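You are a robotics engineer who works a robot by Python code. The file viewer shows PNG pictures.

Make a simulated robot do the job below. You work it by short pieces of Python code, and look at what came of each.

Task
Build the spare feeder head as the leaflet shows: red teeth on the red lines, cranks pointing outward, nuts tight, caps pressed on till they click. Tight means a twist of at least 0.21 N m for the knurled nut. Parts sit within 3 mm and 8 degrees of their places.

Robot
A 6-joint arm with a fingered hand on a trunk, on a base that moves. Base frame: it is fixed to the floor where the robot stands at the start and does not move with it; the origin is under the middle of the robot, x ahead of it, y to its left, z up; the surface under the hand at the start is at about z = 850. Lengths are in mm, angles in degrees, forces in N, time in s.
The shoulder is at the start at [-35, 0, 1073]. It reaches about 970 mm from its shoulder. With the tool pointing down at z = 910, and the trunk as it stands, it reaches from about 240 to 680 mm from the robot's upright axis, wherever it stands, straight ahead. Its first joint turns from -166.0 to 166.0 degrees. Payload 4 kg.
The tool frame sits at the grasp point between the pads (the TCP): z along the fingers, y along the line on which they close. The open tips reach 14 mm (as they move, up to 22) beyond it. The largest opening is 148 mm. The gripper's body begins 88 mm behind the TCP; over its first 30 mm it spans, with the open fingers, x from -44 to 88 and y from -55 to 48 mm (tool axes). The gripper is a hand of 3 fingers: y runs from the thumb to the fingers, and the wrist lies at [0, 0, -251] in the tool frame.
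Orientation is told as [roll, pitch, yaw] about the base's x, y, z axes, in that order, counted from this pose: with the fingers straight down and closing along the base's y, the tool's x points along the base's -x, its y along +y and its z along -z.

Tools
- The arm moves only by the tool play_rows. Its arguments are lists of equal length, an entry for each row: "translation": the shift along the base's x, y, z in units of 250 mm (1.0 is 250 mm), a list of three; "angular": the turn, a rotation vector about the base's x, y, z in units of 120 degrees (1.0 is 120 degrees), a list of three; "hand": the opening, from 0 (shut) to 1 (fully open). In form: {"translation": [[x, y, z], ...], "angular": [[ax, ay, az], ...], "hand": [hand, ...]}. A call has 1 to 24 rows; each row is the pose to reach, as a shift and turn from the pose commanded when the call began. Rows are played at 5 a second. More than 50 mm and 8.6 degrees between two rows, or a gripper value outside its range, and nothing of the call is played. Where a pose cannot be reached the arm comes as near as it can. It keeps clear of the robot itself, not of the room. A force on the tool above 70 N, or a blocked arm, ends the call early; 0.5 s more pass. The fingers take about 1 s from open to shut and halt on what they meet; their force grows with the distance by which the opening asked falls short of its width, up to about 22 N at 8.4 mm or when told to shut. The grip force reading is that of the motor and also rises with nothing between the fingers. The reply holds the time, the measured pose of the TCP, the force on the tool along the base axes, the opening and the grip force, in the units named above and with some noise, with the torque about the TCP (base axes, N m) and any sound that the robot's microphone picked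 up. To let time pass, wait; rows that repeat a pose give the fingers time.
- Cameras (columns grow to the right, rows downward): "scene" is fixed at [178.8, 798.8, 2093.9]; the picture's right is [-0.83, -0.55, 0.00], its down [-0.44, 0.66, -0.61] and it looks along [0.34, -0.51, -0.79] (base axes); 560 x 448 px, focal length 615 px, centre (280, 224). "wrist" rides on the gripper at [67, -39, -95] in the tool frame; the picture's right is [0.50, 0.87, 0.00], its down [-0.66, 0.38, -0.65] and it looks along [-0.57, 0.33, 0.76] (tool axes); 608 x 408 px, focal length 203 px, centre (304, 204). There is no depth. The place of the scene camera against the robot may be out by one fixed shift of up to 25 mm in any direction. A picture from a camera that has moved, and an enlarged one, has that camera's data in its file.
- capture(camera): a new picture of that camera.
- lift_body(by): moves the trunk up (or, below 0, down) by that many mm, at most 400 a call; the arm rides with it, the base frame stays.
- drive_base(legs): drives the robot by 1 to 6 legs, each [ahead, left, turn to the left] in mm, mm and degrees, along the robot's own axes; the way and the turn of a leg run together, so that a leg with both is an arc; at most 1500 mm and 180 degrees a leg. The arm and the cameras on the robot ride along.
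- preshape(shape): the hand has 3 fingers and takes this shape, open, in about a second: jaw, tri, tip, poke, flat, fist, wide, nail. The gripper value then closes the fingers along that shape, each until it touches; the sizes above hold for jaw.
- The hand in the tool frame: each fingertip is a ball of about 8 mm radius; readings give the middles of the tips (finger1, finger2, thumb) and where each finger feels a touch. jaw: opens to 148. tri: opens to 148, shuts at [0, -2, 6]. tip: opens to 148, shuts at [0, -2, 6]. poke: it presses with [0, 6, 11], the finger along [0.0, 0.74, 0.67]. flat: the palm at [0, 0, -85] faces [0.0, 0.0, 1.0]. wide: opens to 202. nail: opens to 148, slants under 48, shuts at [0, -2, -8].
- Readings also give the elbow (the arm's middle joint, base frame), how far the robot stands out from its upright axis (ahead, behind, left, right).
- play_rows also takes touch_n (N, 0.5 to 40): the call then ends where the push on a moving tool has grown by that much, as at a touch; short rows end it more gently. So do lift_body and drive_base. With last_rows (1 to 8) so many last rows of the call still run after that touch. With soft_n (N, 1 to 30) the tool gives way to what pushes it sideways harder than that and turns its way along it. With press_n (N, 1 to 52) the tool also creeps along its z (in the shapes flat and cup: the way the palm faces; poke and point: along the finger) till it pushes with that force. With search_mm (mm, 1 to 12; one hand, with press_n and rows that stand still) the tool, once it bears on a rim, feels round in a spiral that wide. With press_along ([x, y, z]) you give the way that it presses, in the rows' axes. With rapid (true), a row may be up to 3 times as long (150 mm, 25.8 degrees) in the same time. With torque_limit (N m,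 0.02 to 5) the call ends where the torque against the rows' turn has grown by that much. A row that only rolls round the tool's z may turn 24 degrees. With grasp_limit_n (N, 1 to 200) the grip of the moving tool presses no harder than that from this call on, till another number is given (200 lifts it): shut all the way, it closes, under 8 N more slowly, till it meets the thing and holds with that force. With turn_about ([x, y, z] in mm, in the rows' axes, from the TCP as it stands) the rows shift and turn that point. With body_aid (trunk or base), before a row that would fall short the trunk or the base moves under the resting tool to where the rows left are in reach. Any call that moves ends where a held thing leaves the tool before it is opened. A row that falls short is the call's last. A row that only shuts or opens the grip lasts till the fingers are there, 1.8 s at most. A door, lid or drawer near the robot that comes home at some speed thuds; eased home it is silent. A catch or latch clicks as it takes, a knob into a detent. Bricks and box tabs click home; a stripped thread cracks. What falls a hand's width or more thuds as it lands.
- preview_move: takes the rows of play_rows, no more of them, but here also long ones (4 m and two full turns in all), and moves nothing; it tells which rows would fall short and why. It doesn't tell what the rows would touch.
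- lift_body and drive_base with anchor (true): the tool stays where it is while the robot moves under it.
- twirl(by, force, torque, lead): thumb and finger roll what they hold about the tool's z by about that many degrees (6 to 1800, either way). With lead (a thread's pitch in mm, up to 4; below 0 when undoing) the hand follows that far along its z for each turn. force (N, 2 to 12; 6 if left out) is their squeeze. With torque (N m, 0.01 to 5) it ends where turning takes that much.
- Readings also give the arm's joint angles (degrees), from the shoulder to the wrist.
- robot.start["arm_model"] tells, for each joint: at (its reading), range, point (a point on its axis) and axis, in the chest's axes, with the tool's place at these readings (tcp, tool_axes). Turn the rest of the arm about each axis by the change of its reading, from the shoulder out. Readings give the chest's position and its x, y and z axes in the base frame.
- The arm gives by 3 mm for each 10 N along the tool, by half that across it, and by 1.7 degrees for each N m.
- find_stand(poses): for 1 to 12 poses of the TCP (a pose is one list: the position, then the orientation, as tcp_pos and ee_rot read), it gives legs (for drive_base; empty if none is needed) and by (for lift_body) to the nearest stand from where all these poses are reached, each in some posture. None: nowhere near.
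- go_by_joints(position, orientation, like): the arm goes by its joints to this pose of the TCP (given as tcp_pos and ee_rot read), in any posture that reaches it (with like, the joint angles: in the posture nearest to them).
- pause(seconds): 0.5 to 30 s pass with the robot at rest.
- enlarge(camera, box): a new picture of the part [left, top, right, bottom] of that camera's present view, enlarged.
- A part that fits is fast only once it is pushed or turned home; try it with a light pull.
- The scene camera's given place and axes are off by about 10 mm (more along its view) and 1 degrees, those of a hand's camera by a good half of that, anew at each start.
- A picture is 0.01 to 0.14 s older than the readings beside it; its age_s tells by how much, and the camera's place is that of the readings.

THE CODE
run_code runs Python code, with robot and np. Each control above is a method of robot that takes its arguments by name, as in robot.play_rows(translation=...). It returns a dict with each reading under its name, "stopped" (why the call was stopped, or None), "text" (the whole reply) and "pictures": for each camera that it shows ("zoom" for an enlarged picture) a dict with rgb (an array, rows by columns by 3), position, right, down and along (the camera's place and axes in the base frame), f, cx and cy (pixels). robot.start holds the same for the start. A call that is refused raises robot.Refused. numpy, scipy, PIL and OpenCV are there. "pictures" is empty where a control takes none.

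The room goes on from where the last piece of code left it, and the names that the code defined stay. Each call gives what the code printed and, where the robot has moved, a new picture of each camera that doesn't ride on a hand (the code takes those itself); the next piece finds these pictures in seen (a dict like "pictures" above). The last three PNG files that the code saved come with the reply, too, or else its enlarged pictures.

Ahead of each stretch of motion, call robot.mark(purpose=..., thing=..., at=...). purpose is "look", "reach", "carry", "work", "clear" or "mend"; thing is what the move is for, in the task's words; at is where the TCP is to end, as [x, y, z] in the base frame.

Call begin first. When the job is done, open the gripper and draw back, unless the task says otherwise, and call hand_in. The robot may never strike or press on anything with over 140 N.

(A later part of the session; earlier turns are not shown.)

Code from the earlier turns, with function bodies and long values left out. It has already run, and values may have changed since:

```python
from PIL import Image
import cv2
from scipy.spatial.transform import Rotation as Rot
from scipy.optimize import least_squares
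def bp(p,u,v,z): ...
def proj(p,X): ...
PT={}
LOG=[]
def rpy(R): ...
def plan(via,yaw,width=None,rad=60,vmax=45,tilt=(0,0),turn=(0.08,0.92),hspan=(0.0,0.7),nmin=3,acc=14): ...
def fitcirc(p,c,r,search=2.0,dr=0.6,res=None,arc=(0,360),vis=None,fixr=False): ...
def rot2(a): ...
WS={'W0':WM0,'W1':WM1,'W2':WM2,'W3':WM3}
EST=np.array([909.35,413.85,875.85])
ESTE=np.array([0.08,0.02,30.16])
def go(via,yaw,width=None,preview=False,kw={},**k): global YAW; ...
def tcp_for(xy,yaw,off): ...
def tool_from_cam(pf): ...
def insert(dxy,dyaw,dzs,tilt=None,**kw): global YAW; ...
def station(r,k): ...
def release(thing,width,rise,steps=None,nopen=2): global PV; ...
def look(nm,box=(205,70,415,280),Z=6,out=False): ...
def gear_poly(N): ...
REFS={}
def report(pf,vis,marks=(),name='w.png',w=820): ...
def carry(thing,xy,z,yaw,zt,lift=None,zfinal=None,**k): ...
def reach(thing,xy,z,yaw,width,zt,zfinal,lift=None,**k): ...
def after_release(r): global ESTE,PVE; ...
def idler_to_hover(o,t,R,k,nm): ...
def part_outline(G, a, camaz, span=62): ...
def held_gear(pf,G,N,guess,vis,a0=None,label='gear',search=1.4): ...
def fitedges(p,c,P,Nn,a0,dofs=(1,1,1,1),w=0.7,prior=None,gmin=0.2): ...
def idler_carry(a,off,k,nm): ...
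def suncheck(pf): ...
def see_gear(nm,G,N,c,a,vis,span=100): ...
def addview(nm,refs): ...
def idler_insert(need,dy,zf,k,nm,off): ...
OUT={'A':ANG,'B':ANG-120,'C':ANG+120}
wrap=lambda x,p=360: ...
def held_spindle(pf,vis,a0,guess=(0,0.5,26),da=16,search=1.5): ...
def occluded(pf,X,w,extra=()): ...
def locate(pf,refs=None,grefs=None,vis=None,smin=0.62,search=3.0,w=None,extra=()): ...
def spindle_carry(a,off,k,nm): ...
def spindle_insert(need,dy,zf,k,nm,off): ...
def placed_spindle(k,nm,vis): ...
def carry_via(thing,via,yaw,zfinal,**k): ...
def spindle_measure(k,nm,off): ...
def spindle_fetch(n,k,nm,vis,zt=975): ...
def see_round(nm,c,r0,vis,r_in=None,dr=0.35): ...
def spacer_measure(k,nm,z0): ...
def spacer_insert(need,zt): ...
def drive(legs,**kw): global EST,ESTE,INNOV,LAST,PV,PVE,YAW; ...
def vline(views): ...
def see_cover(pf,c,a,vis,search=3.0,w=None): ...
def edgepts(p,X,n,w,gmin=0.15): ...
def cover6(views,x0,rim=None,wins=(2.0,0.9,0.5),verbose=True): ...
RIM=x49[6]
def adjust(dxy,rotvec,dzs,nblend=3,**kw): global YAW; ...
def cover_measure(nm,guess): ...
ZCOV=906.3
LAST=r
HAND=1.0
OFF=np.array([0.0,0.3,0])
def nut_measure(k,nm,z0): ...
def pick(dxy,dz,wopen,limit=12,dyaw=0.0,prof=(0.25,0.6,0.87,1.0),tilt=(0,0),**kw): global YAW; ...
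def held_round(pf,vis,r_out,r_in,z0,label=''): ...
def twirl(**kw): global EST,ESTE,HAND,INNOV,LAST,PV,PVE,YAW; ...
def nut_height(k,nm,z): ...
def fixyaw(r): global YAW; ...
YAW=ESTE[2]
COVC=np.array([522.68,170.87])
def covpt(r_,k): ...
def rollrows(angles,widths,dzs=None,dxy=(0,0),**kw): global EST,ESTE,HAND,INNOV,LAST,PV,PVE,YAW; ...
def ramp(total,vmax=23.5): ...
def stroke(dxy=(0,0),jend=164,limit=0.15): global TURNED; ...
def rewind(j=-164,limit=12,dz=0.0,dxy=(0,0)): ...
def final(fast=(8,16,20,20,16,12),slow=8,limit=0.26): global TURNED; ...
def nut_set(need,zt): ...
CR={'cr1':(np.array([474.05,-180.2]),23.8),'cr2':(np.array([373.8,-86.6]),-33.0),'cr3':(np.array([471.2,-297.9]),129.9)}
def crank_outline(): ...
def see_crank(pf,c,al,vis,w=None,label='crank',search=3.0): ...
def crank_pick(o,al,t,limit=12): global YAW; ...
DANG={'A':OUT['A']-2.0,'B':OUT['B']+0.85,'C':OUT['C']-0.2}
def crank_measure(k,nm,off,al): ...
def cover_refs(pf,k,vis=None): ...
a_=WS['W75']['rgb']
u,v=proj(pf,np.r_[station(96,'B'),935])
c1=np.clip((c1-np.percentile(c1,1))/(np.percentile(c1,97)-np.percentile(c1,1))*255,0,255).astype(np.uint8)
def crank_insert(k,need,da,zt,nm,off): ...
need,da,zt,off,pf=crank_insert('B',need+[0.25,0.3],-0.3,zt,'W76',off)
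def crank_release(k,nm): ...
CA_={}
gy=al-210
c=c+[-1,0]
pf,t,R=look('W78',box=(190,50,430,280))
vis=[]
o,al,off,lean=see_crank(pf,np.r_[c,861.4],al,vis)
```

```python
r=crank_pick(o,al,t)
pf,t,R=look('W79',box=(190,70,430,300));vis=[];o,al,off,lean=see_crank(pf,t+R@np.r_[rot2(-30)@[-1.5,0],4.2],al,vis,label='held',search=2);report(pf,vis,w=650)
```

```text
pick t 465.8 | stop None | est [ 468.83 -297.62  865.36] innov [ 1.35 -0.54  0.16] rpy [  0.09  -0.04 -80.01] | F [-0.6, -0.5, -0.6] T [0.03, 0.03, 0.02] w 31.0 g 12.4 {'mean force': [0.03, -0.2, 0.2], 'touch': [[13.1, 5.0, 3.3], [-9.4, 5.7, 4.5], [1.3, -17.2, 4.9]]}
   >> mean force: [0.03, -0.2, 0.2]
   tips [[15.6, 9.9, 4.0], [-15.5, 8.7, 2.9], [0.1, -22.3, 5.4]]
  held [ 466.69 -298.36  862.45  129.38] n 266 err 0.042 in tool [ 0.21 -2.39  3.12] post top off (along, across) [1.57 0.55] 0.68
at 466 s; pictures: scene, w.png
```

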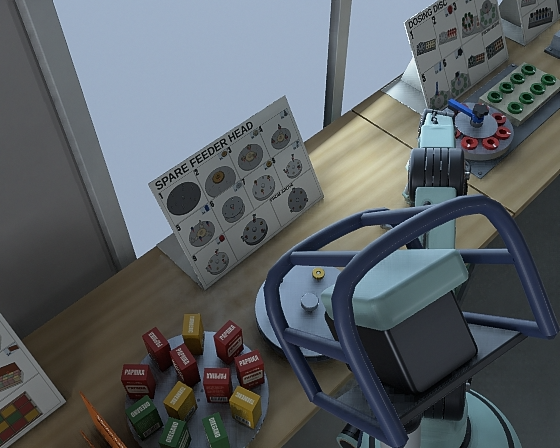

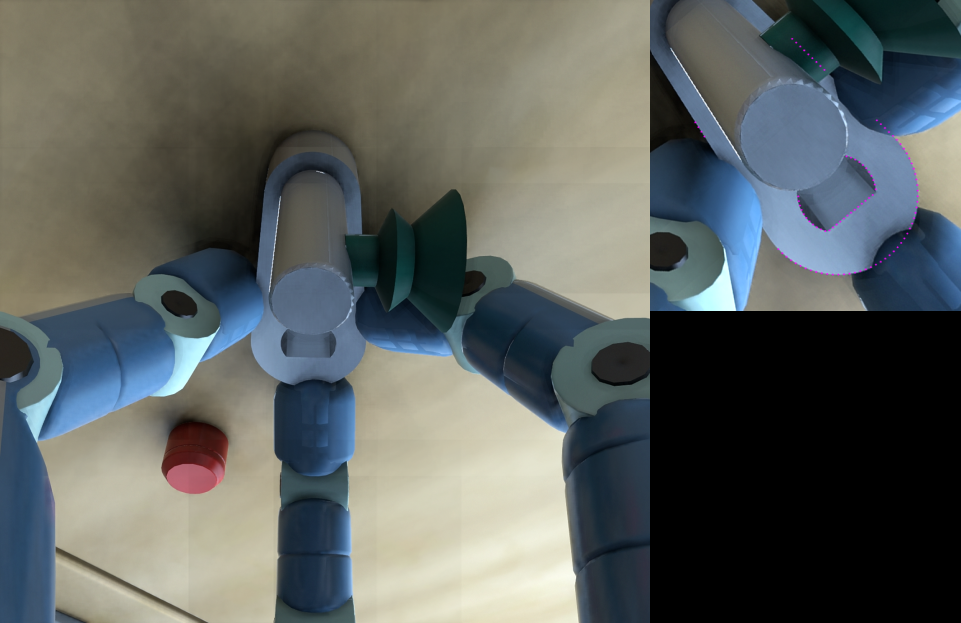

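```python
def crank_tilt(pf,o,al,lean):
    ap=np.r_[o[:2]+rot2(al)@(np.array([34,0])+lean),o[2]+34];q=proj(pf,ap);Rz=Rot.from_euler('z',al,degrees=True).as_matrix()
    s=least_squares(lambda w:proj(pf,o+Rot.from_rotvec([w[0],w[1],0],degrees=True).as_matrix()@Rz@[34,0,34])-q,[0.,0.]);return s.x
def crank_measure(k,nm,off,al):
    pf,t,R=look(nm,box=(70,0,540,300),Z=5);vis=[];hp=t+R@off;ex=[(hp,hp+[0,0,-12],14),(hp,hp+np.r_[rot2(al)@[34,0],0],14),(hp+np.r_[rot2(al)@[34,0],0],hp+np.r_[rot2(al)@[34,-8],30],16)]
    pf=locate(pf,extra=ex,refs=[n for n in REFS if n!='tip'+k]);cover_refs(pf,k);t,R=tool_from_cam(pf);o,al,off,lean=see_crank(pf,t+R@off,al,vis,label='held',search=1.5)
    need=station(96,k)-o[:2];da=wrap(DANG[k]-al);tl=crank_tilt(pf,o,al,lean);print('need',need,'turn',round(da,2),'top z',round(o[2],2),'tilt',tl);report(pf,vis,w=750);return need,da,o[2],off,pf,tl
print(crank_tilt(pf,o,al,lean));REFS.pop('tipB')
yaw=ESTE[2]+wrap(DANG['C']-al-0.4);xy=tcp_for(station(96,'C'),yaw,off)
r=carry_via('crank',[np.r_[EST[:2],970],[555,60,985],np.r_[xy+[6,-8],980],np.r_[xy,950+off[2]]],yaw,925+off[2],rad=55,turn=(0.12,0.9))
need,da,zt,off,pf,tl=crank_measure('C','W80',off,DANG['C'])
```

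```text
[-0.63 -1.68]
19 rows; every row is in reach
go 19 rows t 470.1 | stop None | est [494.06 262.09 952.37] innov [-2.37  0.46 -0.79] rpy [   0.11    0.1  -102.39] | F [-0.2, -0.9, -0.9] T [0.02, -0.01, 0.0] w 30.2 g 12.0 {'touch': [[13.4, 5.1, 3.8], [-10.4, 6.0, 3.8], [2.1, -15.8, 5.0]]}
locate [ 0.04 -1.38  0.2  -0.  ] {'tipA': [-0.0, 0.0]} {}
   hole A [-0.09  0.33] 1.17
   hole B [-0.76  0.33] 1.17
   hole C [ 1.12 -1.42] 0.39
   rim [-0.09 -0.03] 78 az 233.0 359.0
  held [492.05 262.02 948.77 107.55] n 267 err 0.035 in tool [ 0.6  -2.22  3.38] post top off (along, across) [ 1.67 -0.04] 0.81
need [1.96 0.36] turn -0.32 top z 948.77 tilt [-1.63 -0.4 ]
at 470 s; pictures: scene, w.png
```

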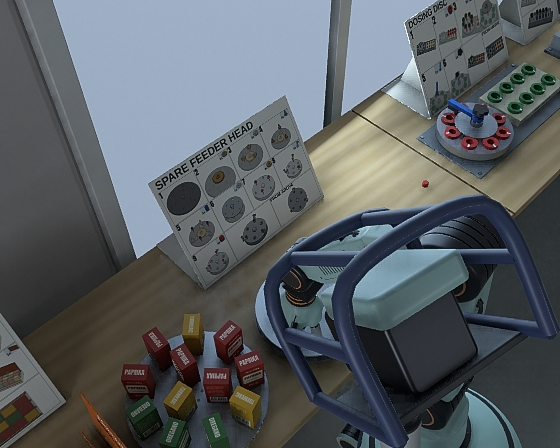

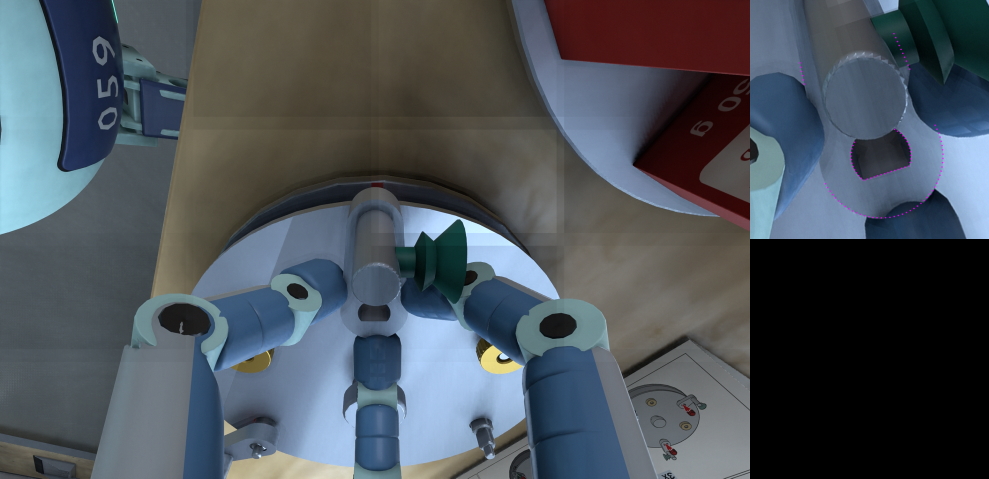

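```python
def locate_rim(pf,extra=(),pts=()):
    q=dict(pf);th=np.radians(np.arange(0,360,1.0));n=np.c_[np.cos(th),np.sin(th),0*th];X=np.r_[COVC,ZCOV]+RIM*n;tot=np.zeros(3)
    vis_=np.array([(x-pf['position'])@pf['along']>20 and not occluded(pf,x,LAST['width']+6,extra) for x in X])
    for w in (1.6,0.7):
        ok,e=edgepts(q,X,n,w);ok&=vis_;e=e[ok];D=np.array(q['along'])+np.outer((e[:,0]-q['cx'])/q['f'],q['right'])+np.outer((e[:,1]-q['cy'])/q['f'],q['down'])
        def f(x):
            o=q['position']+x;P=o+D*((ZCOV-o[2])/D[:,2])[:,None];return np.r_[(np.linalg.norm(P[:,:2]-COVC,axis=1)-RIM)/0.15,(x+tot)/1.5]
        s=least_squares(f,np.zeros(3),loss='cauchy');q['position']=q['position']+s.x;tot+=s.x
    az=np.degrees(th[ok]);print('   rim fit',tot,'n',ok.sum(),'med',round(float(np.median(np.abs(s.fun)))*0.15,3),'sectors',np.unique((az//30).astype(int)).tolist());return q
t,R=tool_from_cam(pf);hp=t+R@off;al=DANG['C'];ex=[(hp,hp+[0,0,-12],14),(hp,hp+np.r_[rot2(al)@[34,0],0],14),(hp+np.r_[rot2(al)@[34,0],0],hp+np.r_[rot2(al)@[34,-8],30],16)]
q=locate_rim(pf,ex);t2,R=tool_from_cam(q);hub=t2+R@off;print(hub,station(96,'C')-hub[:2],fitcirc(q,REFS['tipA'][0],2.6,fixr=True)[0]-REFS['tipA'][0])
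Image.fromarray(np.zeros((8,8,3),np.uint8)).save('w.png')
```

```text
rim fit [ 0.75 -1.26 -0.67] n 63 med 0.047 sectors [2, 3, 4, 5, 11]
[492.79 260.77 948.11] [1.22 1.62] [-0.15 -0.14  0.  ]
at 470 s; pictures: w.png
```

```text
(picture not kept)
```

```python
def crank_insert(k,need,da,tl,zt,nm,off):
    inward=-np.array([np.cos(np.radians(OUT[k])),np.sin(np.radians(OUT[k]))]);z0=EST[2]
    h=zt-925;st_=np.array([0.8,1,1.2,1.5,2,2,1.5,1.2,1.2,1.5,2,2,2,1.5,1.2,1,1,1,1,1]);st_[:2]+=(h-23)/2
    r=adjust(need+0.3*inward,[-tl[0],-tl[1],da],st_,nblend=2,touch_n=6);print('down',z0-EST[2],'of',h)
    return crank_measure(k,nm,off,DANG[k])
need,da,zt,off,pf,tl=crank_insert('C',np.array([1.05,1.45]),da,tl*0.9,948.1,'W81',off)
```

```text
adjust t 474.7 | stop stopped in row 20: the force on the tool changed by as much as was asked; the commanded pose now lies on the row's line, as far along as the tool got | est [498.1  263.35 928.52] innov [2.95 0.1  3.85] rpy [  -0.54    1.53 -102.88] | F [0.1, -0.3, 1.4] T [-0.04, -0.01, -0.03] w 29.7 g 11.5 {'touch': [[12.6, 4.8, 4.9], [-9.4, 4.9, 3.5], [2.4, -17.8, 5.0]]}
down 23.85385848292981 of 23.100000000000023
locate [-1.61 -2.22  0.02 -0.01] {'stC': [0.0, 0.0]} {}
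   hole A [ 0.11 -0.19] 1.12
   hole B [-0.33  0.3 ] 1.12
   hole C [-1.49  1.82] 0.36
  held [494.26 262.89 925.03 106.76] n 233 err 0.026 in tool [ 0.78 -2.69  3.41] post top off (along, across) [-0.15  0.28] 0.72
need [-0.25 -0.5 ] turn 0.46 top z 925.03 tilt [ 0.29 -0.4 ]
at 475 s; pictures: scene, w.png
```

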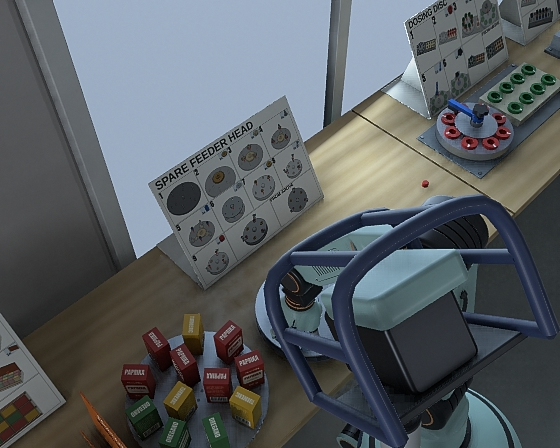

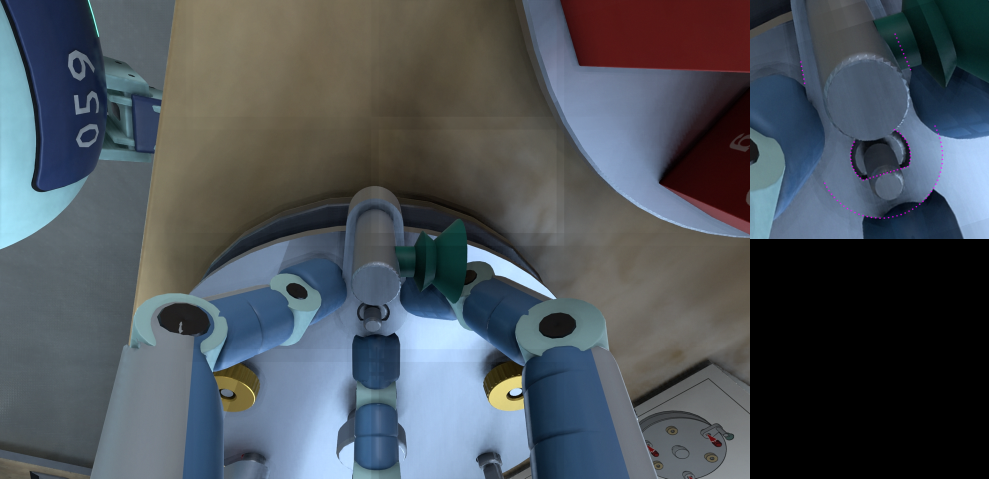

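```python
CA_['C']=crank_release('C','W82');REFS.pop('tipC')
c,al=CR['cr1'];gy=al-90;c=c+[-1,0];xy=c+rot2(al)@[0,-2]
robot.mark(purpose='reach',thing='crank',at=[float(xy[0]),float(xy[1]),866.0])
via=[[525,120,992],np.r_[xy,990],np.r_[xy,918]]
pr=go(via,gy,60,preview=True,rad=60);assert 'every row' in pr['text']
r=go(via,gy,60,rad=60)
pf,t,R=look('W83',box=(190,50,430,280));vis=[];o,al,off,lean=see_crank(pf,np.r_[c,861.0],al,vis)
assert np.abs(lean).max()<0.7 and abs(off[2]-56.5)<3
r=crank_pick(o,al,t)
pf,t,R=look('W84',box=(190,70,430,300));o,al,off,lean=see_crank(pf,t+R@[0,-1.6,4.0],al,vis,label='held',search=2.5);print(crank_tilt(pf,o,al,lean));report(pf,vis,w=550)
```

```text
5 rows; every row is in reach
release t 477.3 | stop None | est [497.45 263.84 984.61] innov [-0.83  0.62  0.76] rpy [  -0.54    1.52 -102.92] | F [0.6, 0.2, 0.2] T [0.03, 0.01, 0.02] w 66.3 g 0.1 
locate [-0.4  -2.46 -0.63  0.06] {'tipC': [0.16, 0.47], 'tipA': [-0.06, -0.1], 'nutb': [0.07, -0.24], 'nutc': [0.24, -0.25], 'stB': [-0.02, 0.01], 'stC': [-0.17, 0.15]} {}
  placed C [494.2  262.93 924.67 106.87] n 268 err 0.027 in tool [-1.02 -2.48 59.42] post top off (along, across) [ 2.38 -0.19] 0.71
   off [0.19 0.55] angle off outward -0.55
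15 rows; every row is in reach
go 15 rows t 480.7 | stop None | est [ 474.02 -183.44  917.18] innov [ 0.17 -1.54 -0.9 ] rpy [  0.01   0.01 -66.35] | F [-0.4, 0.0, -0.2] T [-0.02, 0.01, 0.01] w 60.2 g 0.0 
  crank [ 471.55 -182.58  860.45   24.17] n 441 err 0.026 in tool [ 2.18 -1.05 56.38] post top off (along, across) [-0.07 -0.05] 1.01
pick t 483.8 | stop None | est [ 474.26 -180.72  865.37] innov [0.1  0.4  0.51] rpy [  0.07  -0.04 -66.34] | F [0.1, 0.5, -0.7] T [-0.01, 0.0, -0.02] w 25.2 g 8.9 {'mean force': [0.07, -0.18, 0.32], 'touch': [[11.6, 9.1, 6.1], [-12.6, 9.1, 5.9], [-0.5, -13.6, 5.1]]}
   >> mean force: [0.07, -0.18, 0.32]
   tips [[16.4, 9.0, 5.8], [-18.6, 10.0, 5.8], [-0.3, -18.9, 5.5]]
  held [ 473.22 -181.61  862.36   24.26] n 245 err 0.034 in tool [-0.85 -1.34  3.51] post top off (along, across) [-0.15  0.23] 0.83
[0.36 1.41]
at 484 s; pictures: scene, w0.png, w.png
```

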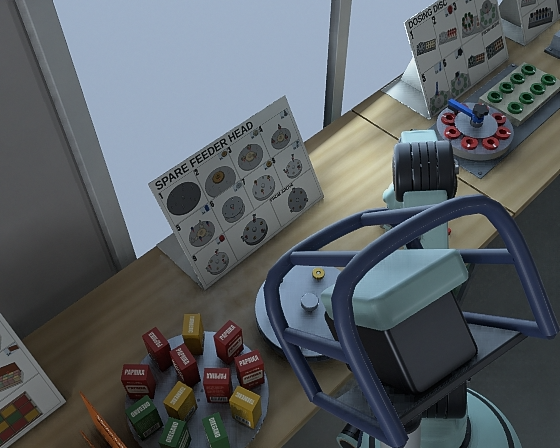

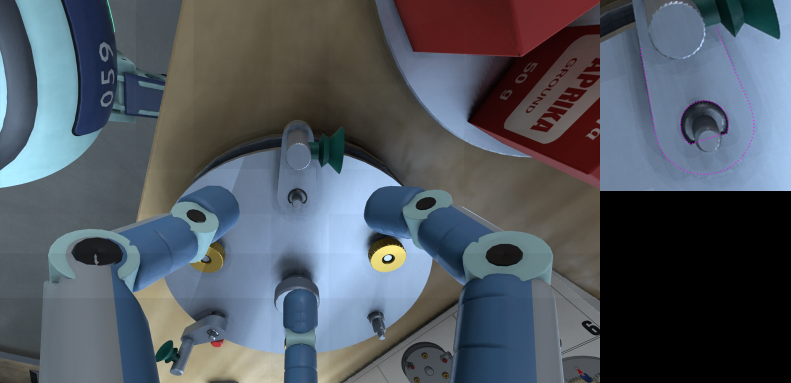

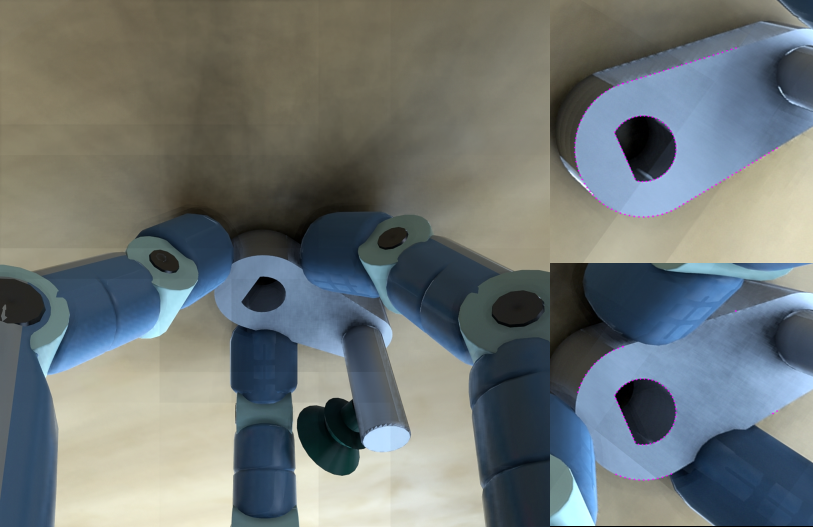

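```python
import inspect
print(EST,ESTE,YAW,HAND,al,off,DANG)
from PIL import Image
Image.new('RGB',(8,8)).save('w.png')
```

```text
[ 474.26 -180.72  865.37] [  0.07  -0.04 -66.34] -66.2 0 24.259906368465163 [-0.85 -1.34  3.51] {'A': np.float64(-14.574993729747884), 'B': np.float64(-131.7249937297479), 'C': np.float64(107.22500627025211)}
at 484 s; pictures: w.png
```

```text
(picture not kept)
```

```python
Image.new('RGB',(8,8)).save('w.png')
```

```text
at 484 s; pictures: w.png
```

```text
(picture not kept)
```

```python
yaw=ESTE[2]+wrap(DANG['A']-al);xy=tcp_for(station(96,'A'),yaw,off);print(yaw,xy)
r=carry_via('crank',[np.r_[EST[:2],970],[600,20,985],np.r_[xy,985],np.r_[xy,949.5+off[2]]],yaw,925+off[2],rad=55,turn=(0.12,0.9))
need,da,zt,off,pf,tl=crank_measure('A','W85',off,DANG['A'])
```

```text
-105.17980385223012 [617.97 150.36]
15 rows; every row is in reach
go 15 rows t 487.1 | stop None | est [617.91 149.94 950.93] innov [-0.06 -0.47 -2.36] rpy [  -0.11   -0.01 -104.83] | F [-0.1, -0.3, -0.4] T [0.02, 0.03, 0.01] w 25.2 g 11.9 {'touch': [[10.8, 8.6, 4.8], [-13.7, 9.0, 5.2], [-0.2, -13.2, 5.2]]}
locate [ 0.27 -0.81  0.02  0.  ] {'knob': [-0.0, 0.0]} {}
   hole A [-0.38 -0.22] 0.81
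   hole B [0.39 0.16] 1.08
   rim [-0.5   0.12] 93 az 0.0 359.0
  held [616.69 147.67 946.38 -13.71] n 236 err 0.037 in tool [-1.46 -0.64  4.11] post top off (along, across) [ 0.11 -0.16] 0.5
need [-0.24  2.23] turn -0.86 top z 946.38 tilt [-1.53 -1.06]
at 487 s; pictures: scene, w.png
```

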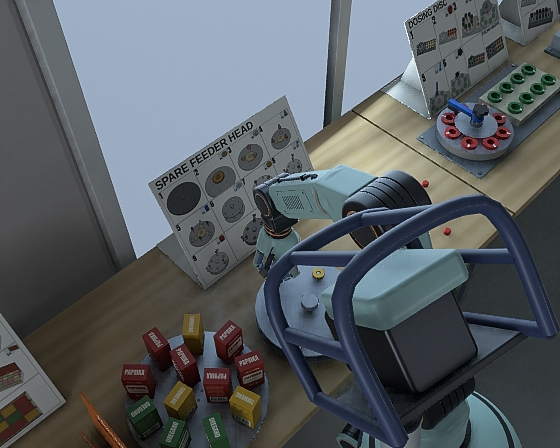

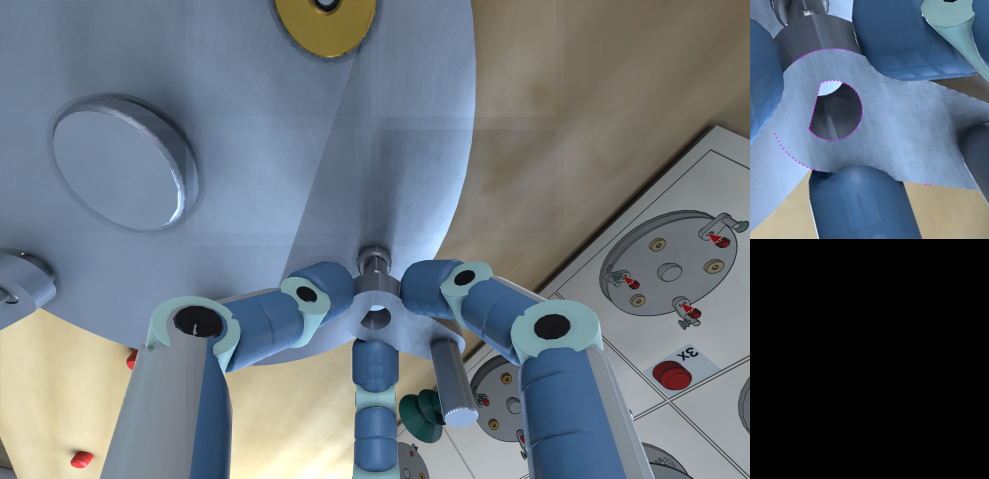

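```python
t,R=tool_from_cam(pf);hp=t+R@off;al_=DANG['A']
ex=[(hp,hp+[0,0,-12],14),(hp,hp+np.r_[rot2(al_)@[34,0],0],14),(hp+np.r_[rot2(al_)@[34,0],0],hp+np.r_[rot2(al_)@[34,-8],30],16)]
q=locate_rim(pf,ex);cover_refs(q,'A');t,R=tool_from_cam(q);vis=[];o2,al2,off2,lean2=see_crank(q,t+R@off,al_,vis,label='held',search=1.5)
print('need',station(96,'A')-o2[:2],o2[2],t)
def crop(pf,X,half=200,Z=2,marks=()):
    c=proj(pf,X);c=np.array(c).ravel();x0,y0=int(c[0]-half),int(c[1]-half);im=Image.fromarray(pf['rgb']).crop((x0,y0,x0+2*half,y0+2*half)).resize((2*half*Z,2*half*Z),Image.BICUBIC);a=np.array(im)
    for M in marks:
        for u in np.atleast_2d(proj(pf,M)): cv2.circle(a,(int(round((u[0]-x0)*Z*16)),int(round((u[1]-y0)*Z*16))),20,(255,0,255),-1,cv2.LINE_AA,4)
    return a
def ring(c,r,n=24): th=np.radians(np.arange(n)*360/n);return np.array(c)+r*np.c_[np.cos(th),np.sin(th),0*th]
S=station(96,'A')
a=crop(q,np.r_[S,922],half=150,Z=3,marks=[ring(np.r_[covpt(96,'A'),ZCOV],8.55),ring(np.r_[S,913],6),ring(np.r_[S,933.1],2.6)])
Image.fromarray(a).save('w.png')
```

```text
rim fit [0.15 0.46 0.74] n 80 med 0.035 sectors [0, 1, 7, 8, 9, 10, 11]
   hole A [-0.13 -0.11] 0.82
   hole B [-0.14 -0.03] 1.09
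   rim [0. 0.] 91 az 0.0 359.0
  held [616.86 148.09 947.06 -13.73] n 228 err 0.037 in tool [-1.5  -0.62  4.16] post top off (along, across) [ 0.15 -0.17] 0.5
need [-0.41  1.81] 947.0637033638579 [617.85 149.37 951.22]
at 487 s; pictures: w.png
```

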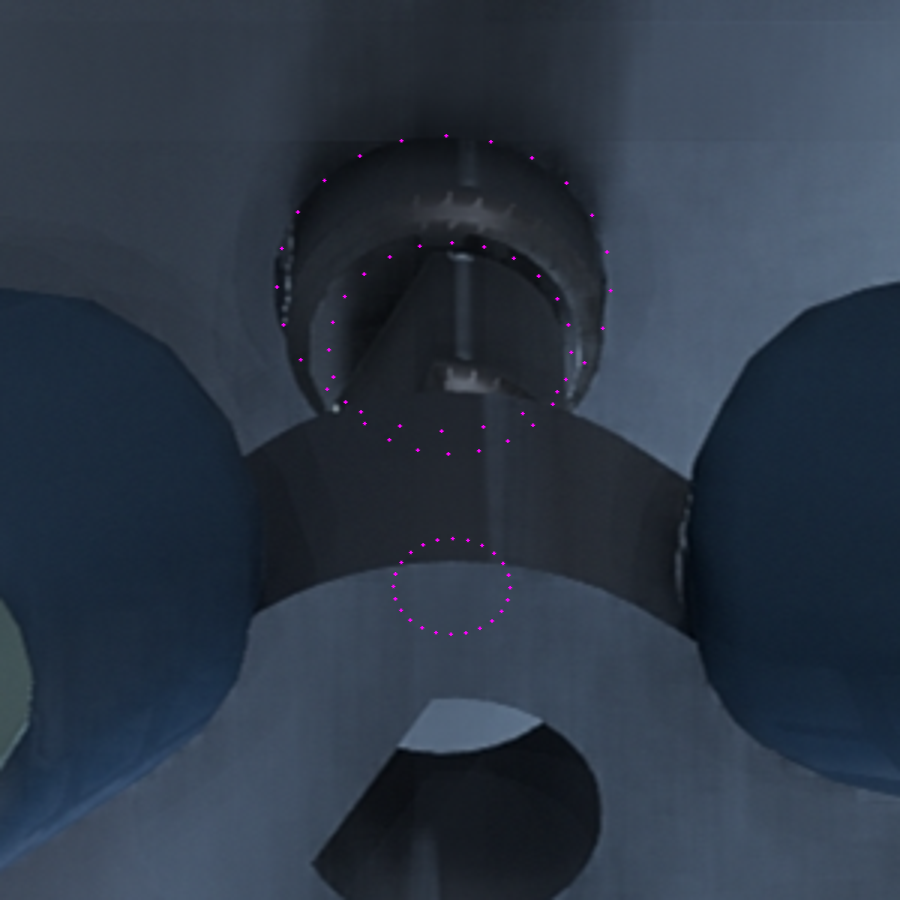

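```python
need,da,zt,off,pf,tl=crank_insert('A',np.array([-0.5,1.78]),wrap(DANG['A']-al2),np.array([0.,0.]),o2[2],'W86',off2)
```

```text
adjust t 490.1 | stop stopped in row 12: the force on the tool changed by as much as was asked; the commanded pose now lies on the row's line, as far along as the tool got | est [617.34 153.53 940.39] innov [ 0.23  1.75 16.13] rpy [  -0.11   -0.08 -105.82] | F [0.1, -0.4, 1.1] T [-0.01, -0.05, 0.03] w 25.5 g 12.2 {'touch': [[10.7, 9.4, 4.9], [-12.9, 10.1, 4.5], [0.2, -12.7, 5.2]]}
down 10.53861198610889 of 22.06370336385794
locate [-0.26 -2.27  0.11  0.  ] {'knob': [0.0, 0.0]} {}
   hole A [-0.02 -0.46] 0.86
   hole B [ 0.15 -0.25] 0.96
   rim [ 0.1  -0.36] 89 az 0.0 341.0
  held [615.86 151.09 937.3  -14.4 ] n 233 err 0.033 in tool [-0.83 -0.63  3.14] post top off (along, across) [-0.42  0.5 ] 0.5
need [ 0.6 -1.2] turn -0.18 top z 937.3 tilt [3.05 2.07]
at 490 s; pictures: scene, w.png
```

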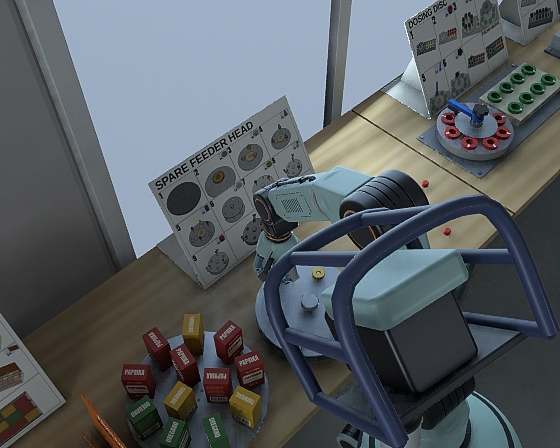

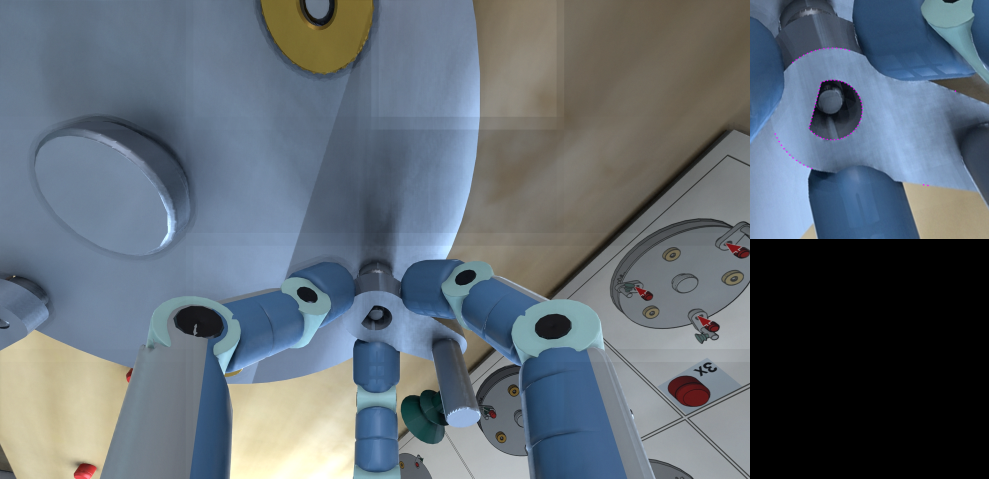

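```python
t,R=tool_from_cam(pf);hp=t+R@off
ex=[(hp,hp+[0,0,-12],14),(hp,hp+np.r_[rot2(al_)@[34,0],0],14),(hp+np.r_[rot2(al_)@[34,0],0],hp+np.r_[rot2(al_)@[34,-8],30],16)]
q=locate_rim(pf,ex);cover_refs(q,'A');t,R=tool_from_cam(q);vis=[];o2,al2,off2,lean2=see_crank(q,t+R@off,al_,vis,label='held',search=1.5)
print('need',station(96,'A')-o2[:2],o2[2],t,al2)
tp,rr,s=fitcirc(q,np.r_[S,933.1],2.6,search=2,fixr=True,vis=vis);print('tip',tp,tp[:2]-S,s,'tip - hole',tp[:2]-o2[:2])
a=crop(q,np.r_[S,930],half=150,Z=3,marks=[ring(np.r_[covpt(96,'A'),ZCOV],8.55),ring(tp,2.6)])
a=np.clip(a*1.6,0,255).astype(np.uint8)
Image.fromarray(a).save('w.png')
print(LAST['text'])
```

```text
rim fit [-0.14  0.49  0.11] n 78 med 0.035 sectors [0, 1, 7, 8, 9, 10]
   hole A [-0.15 -0.03] 0.85
   hole B [-0.14  0.14] 0.97
   rim [-0. -0.] 88 az 0.0 319.0
  held [615.71 151.62 937.45 -14.37] n 249 err 0.034 in tool [-0.79 -0.65  3.1 ] post top off (along, across) [-0.49  0.48] 0.5
need [ 0.75 -1.73] 937.4491346488487 [616.55 152.21 940.54] -14.368671847696369
tip [616.19 149.87 933.1 ] [-0.27 -0.02] 0.9592887301810485 tip - hole [ 0.48 -1.75]
time_s: 490.1
tcp_pos: [618.1, 152.7, 940.5]
ee_rot: [-0.2, -0.1, -105.9]
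contact_force: [0.1, -0.4, 1.1]
wrist_torque: [-0.01, -0.05, 0.03]
width: 25.5
grasp_force: 12.2
shape: tip
fingertips: [[15.4, 9.3, 4.8], [-18.0, 9.2, 5.0], [0.3, -18.6, 4.6]]
touch: [[10.7, 9.4, 4.9], [-12.9, 10.1, 4.5], [0.2, -12.7, 5.2]]
joint angles: [17.8, 9.5, 0.0, 117.5, 4.1, 43.9, -5.3]
elbow: [368.8, 247.3, 1416.0]
joints allow a turn about the tool's z of: [170.0, -160.0]
trunk travel left (down, up): [-225.0, 92.0]
robot x, y, heading: [246.9, 275.6, -0.7]
stands out: [427.0, 302.0, 356.0, 260.0]
chest position: [183.6, 279.8, 1077.1]
chest axes: [[0.9856, -0.0101, -0.1685], [0.0102, 0.9999, 0.0], [0.1685, -0.0017, 0.9857]]
stopped in row 12: the force on the tool changed by as much as was asked; the commanded pose now lies on the row's line, as far along as the tool got
at 490 s; pictures: w.png
```

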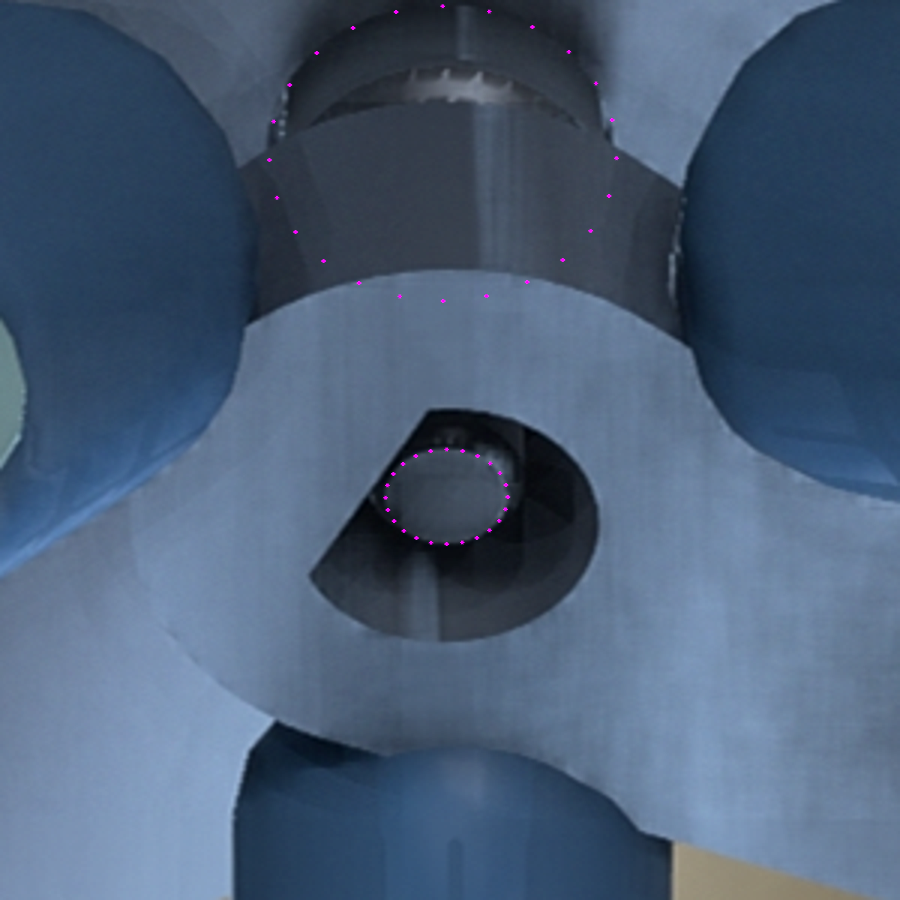

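```python
robot.mark(purpose='carry',thing='crank',at=[float(EST[0]+0.5),float(EST[1]-1.4),928.3])
z0=EST[2]
r=adjust(np.array([0.45,-1.4]),[0,0,wrap(DANG['A']-al2)],[-0.4,0.0,0.7,0.9,1.1,1.5,2,2,1.5,1.2,1,1,1,1,1],nblend=2,touch_n=6);print('down',z0-EST[2])
need,da,zt,off,pf,tl=crank_measure('A','W86b',off2,DANG['A'])
```

```text
adjust t 493.2 | stop None | est [617.4  151.63 926.33] innov [-0.77 -0.96  2.79] rpy [  -0.12   -0.08 -105.92] | F [0.3, 0.5, 6.2] T [-0.02, -0.01, 0.0] w 25.1 g 11.8 {'touch': [[11.2, 8.8, 4.8], [-12.7, 9.6, 4.1], [0.7, -12.9, 5.8]]}
down 14.053069349759426
locate [0. 0. 0. 0.] {} {}
   hole A [1.71 1.48] 0.6
   rim [0.14 0.84] 83 az 2.0 319.0
  held [616.29 150.28 924.84 -14.89] n 211 err 0.035 in tool [-0.93 -0.34  2.88] post top off (along, across) [-0.34  0.26] 0.53
need [ 0.17 -0.39] turn 0.31 top z 924.84 tilt [2.57 1.54]
at 493 s; pictures: scene, w.png
```

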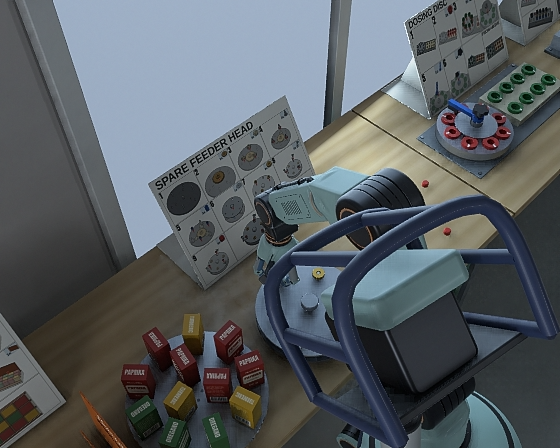

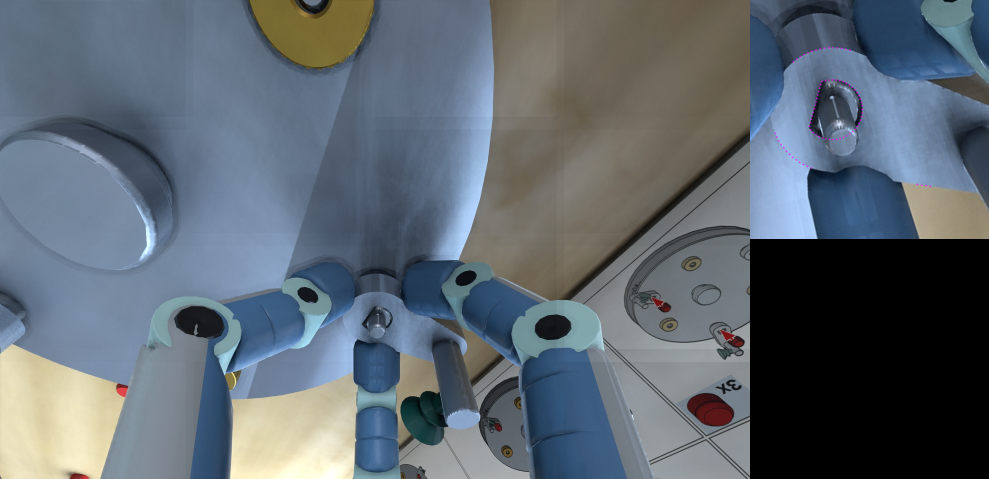

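```python
alA=crank_release('A','W87')
```

```text
5 rows; every row is in reach
release t 496.7 | stop None | est [616.75 150.81 982.54] innov [-0.84 -1.07 -1.89] rpy [  -0.15   -0.1  -105.9 ] | F [-0.3, -0.3, 0.8] T [0.01, 0.0, -0.01] w 65.4 g 0.0 
locate [ 0.97 -0.74 -0.02  0.  ] {'knob': [-0.0, 0.0]} {}
  placed A [616.88 148.95 924.37 -13.75] n 434 err 0.067 in tool [-0.97 -0.02 57.46] post top off (along, across) [ 0.96 -0.09] 0.86
   off [ 0.42 -0.94] angle off outward -1.18
at 497 s; pictures: scene, w0.png
```

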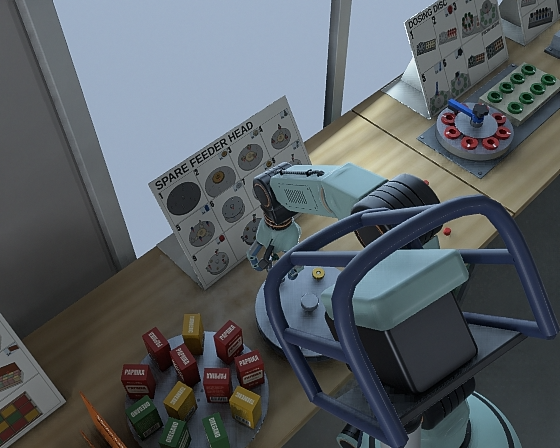

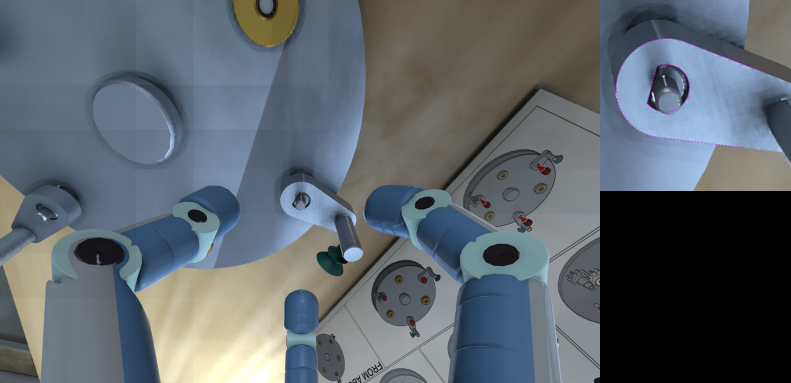

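```python
p=robot.capture(camera='wrist')['pictures']['wrist']
im=Image.fromarray(p['rgb']);im=im.resize((1216,816),Image.LANCZOS);im.save('a.png')
z=robot.enlarge(camera='wrist',box=[400,70,560,230])['pictures']['zoom'];Image.fromarray(z['rgb']).save('b.png')
z=robot.enlarge(camera='scene',box=[395,165,475,245])['pictures']['zoom'];Image.fromarray(z['rgb']).save('c.png')
print(PT['cap1'],PT['cap2'],PT['cap3'],OFF,REFS)
```

```text
[ 474.16 -354.16  864.6 ] [ 357.39 -234.64  864.59] [459.13 -23.03 864.6 ] [0.  0.3 0. ] {'tipA': (array([616.46, 149.89, 933.1 ]), 2.6), 'knob': (array([522.76, 170.79, 931.3 ]), 18.1), 'nutb': (array([441.15, 189.  , 920.3 ]), 13.85), 'nutc': (array([579.33, 232.37, 920.3 ]), 13.85), 'nuta': (array([547.8 ,  91.01, 920.3 ]), 13.85), 'stA': (array([547.8 ,  91.01, 919.5 ]), 3.0), 'stB': (array([441.15, 189.  , 919.5 ]), 3.0), 'stC': (array([579.33, 232.37, 919.5 ]), 3.0)}
at 497 s; pictures: a.png, b.png, c.png
```

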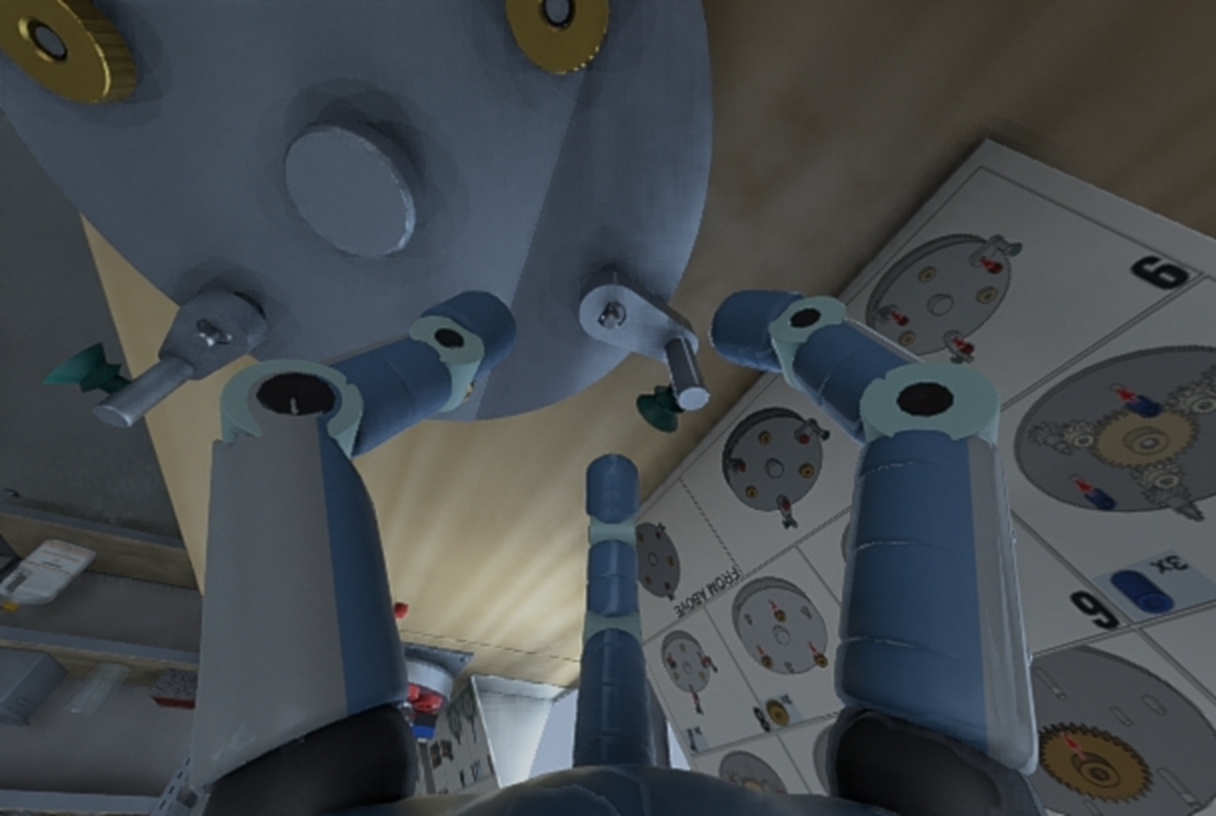

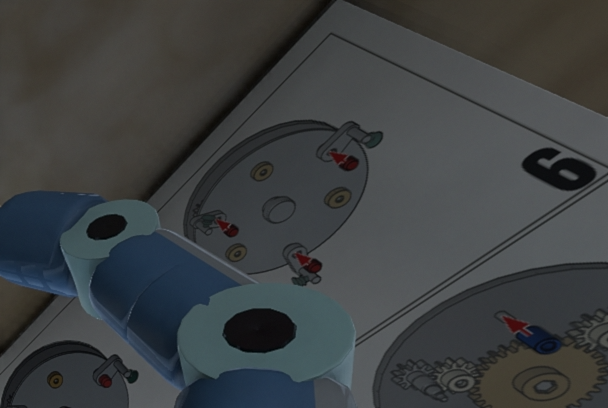

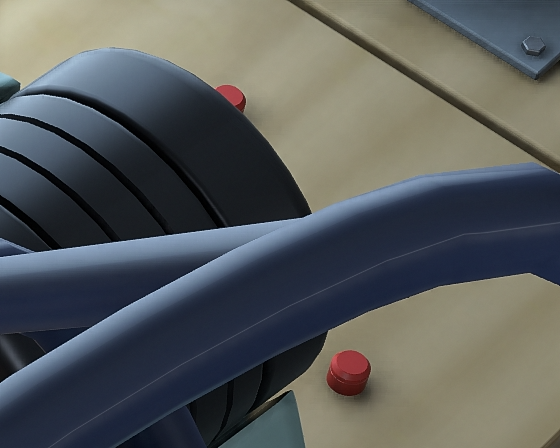

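```python
REFS.pop('tipA',None)
c=np.array([458.6,-23.5,863.8]);yaw=-62
robot.mark(purpose='reach',thing='cap',at=[float(c[0]),float(c[1]),866.])
via=[np.r_[520,40,982],np.r_[c[:2],945],np.r_[c[:2],893]]
pr=go(via,yaw,32,preview=True,rad=50);assert 'every row is in reach' in pr['text'],pr['text']
poses,H,base=plan(via,yaw,32,rad=50)
for (P,Q),h in zip(poses,H): print(np.round(P,0),round(rpy(Q)[2]),round(h*148))
Image.new('RGB',(8,8)).save('w.png')
```

```text
11 rows; every row is in reach
[611. 144. 983.] -106 63
[598. 129. 982.] -102 59
[576. 104. 982.] -98 54
[550.  75. 982.] -93 48
[525.  46. 978.] -87 43
[499.  18. 969.] -81 38
[475.  -7. 952.] -75 34
[461. -21. 931.] -70 32
[459. -24. 910.] -66 32
[459. -24. 897.] -62 32
[459. -24. 893.] -62 32
at 497 s; pictures: scene, w.png
```

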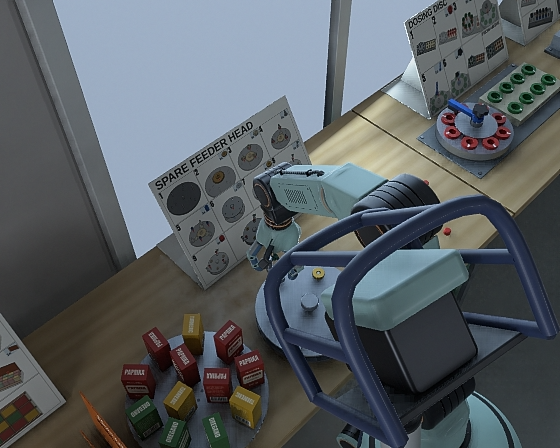

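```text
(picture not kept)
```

```python
r=go(via,yaw,32,rad=50)
vis=[];o,rr,t,R,pf=see_round('W88',c,6.9,vis,dr=0.4)
a=crop(pf,o,half=130,Z=3,marks=[ring(o,rr),ring(o-[0,0,2],9),ring(np.r_[o[:2],850],9)])
Image.fromarray(np.clip(a*1.3,0,255).astype(np.uint8)).save('w.png');print(t)
```

```text
go 11 rows t 499.4 | stop None | est [459.01 -24.74 892.83] innov [ 0.51 -1.53 -0.21] rpy [  0.01   0.2  -62.28] | F [-0.2, 0.9, 1.3] T [-0.01, 0.03, -0.02] w 31.4 g 0.1 
W88 [457.5  -24.05 863.8 ] 6.85 1.38  aim [-1.71  1.07] depth 28.5
[458.95 -25.26 892.3 ]
at 499 s; pictures: scene, w.png
```

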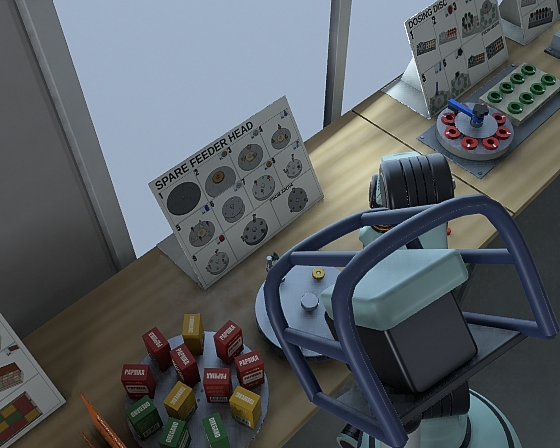

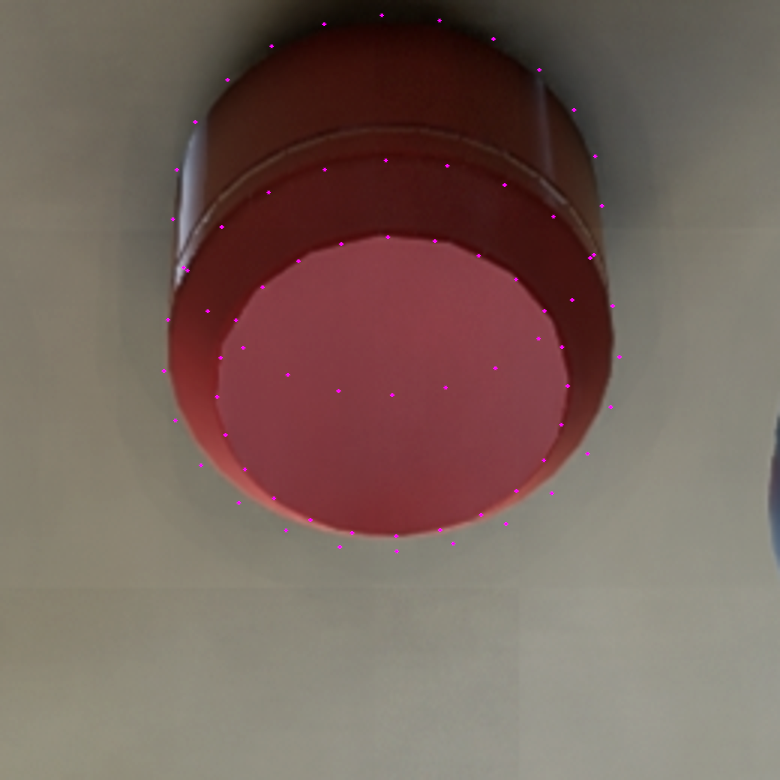

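```python
from scipy.ndimage import map_coordinates, gaussian_filter
def redmask(pf):
    im=pf['rgb'].astype(float);return gaussian_filter((im[...,0]-0.5*(im[...,1]+im[...,2]))/(im.sum(2)+30),0.7)
M=redmask(pf)
import scipy.ndimage as ndi
cpx=np.array(proj(pf,o)).ravel()
mask=M>0.05;lab,n=ndi.label(mask);mask=ndi.binary_fill_holes(lab==lab[int(cpx[1]),int(cpx[0])])
pts=np.argwhere(mask)[:,::-1].astype(np.int32);hull=cv2.convexHull(pts);mk=np.zeros(mask.shape,np.uint8);cv2.fillConvexPoly(mk,hull,1)
for dz in np.arange(-1,17,1.0):
    best=0
    for rad in np.arange(4,11,0.05):
        q=np.array(proj(pf,ring(o-[0,0,dz],rad,90)));v=map_coordinates(mk.astype(float),[q[:,1]-0.5,q[:,0]-0.5],order=1)
        if (v>0.5).mean()>0.97: best=rad
    print(dz,round(best,2))
for l in LOG:
    pass
print(LAST['fingertips'])
a=crop(pf,o,half=130,Z=3,marks=[ring(o-[0,0,6],8.75,36),ring(o-[0,0,14],8.75,36)])
Image.fromarray(np.clip(255*(a/255.)**0.6,0,255).astype(np.uint8)).save('w.png')
```

```text
-1.0 6.35
0.0 7.05
1.0 7.75
2.0 8.45
3.0 8.9
4.0 8.95
5.0 8.95
6.0 9.0
7.0 8.9
8.0 8.85
9.0 8.75
10.0 8.7
11.0 8.6
12.0 8.55
13.0 8.45
14.0 8.35
15.0 8.25
16.0 8.2
[[20.0, 12.1, 6.1], [-21.2, 12.1, 6.1], [-0.4, -23.6, 5.6]]
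at 499 s; pictures: w.png
```

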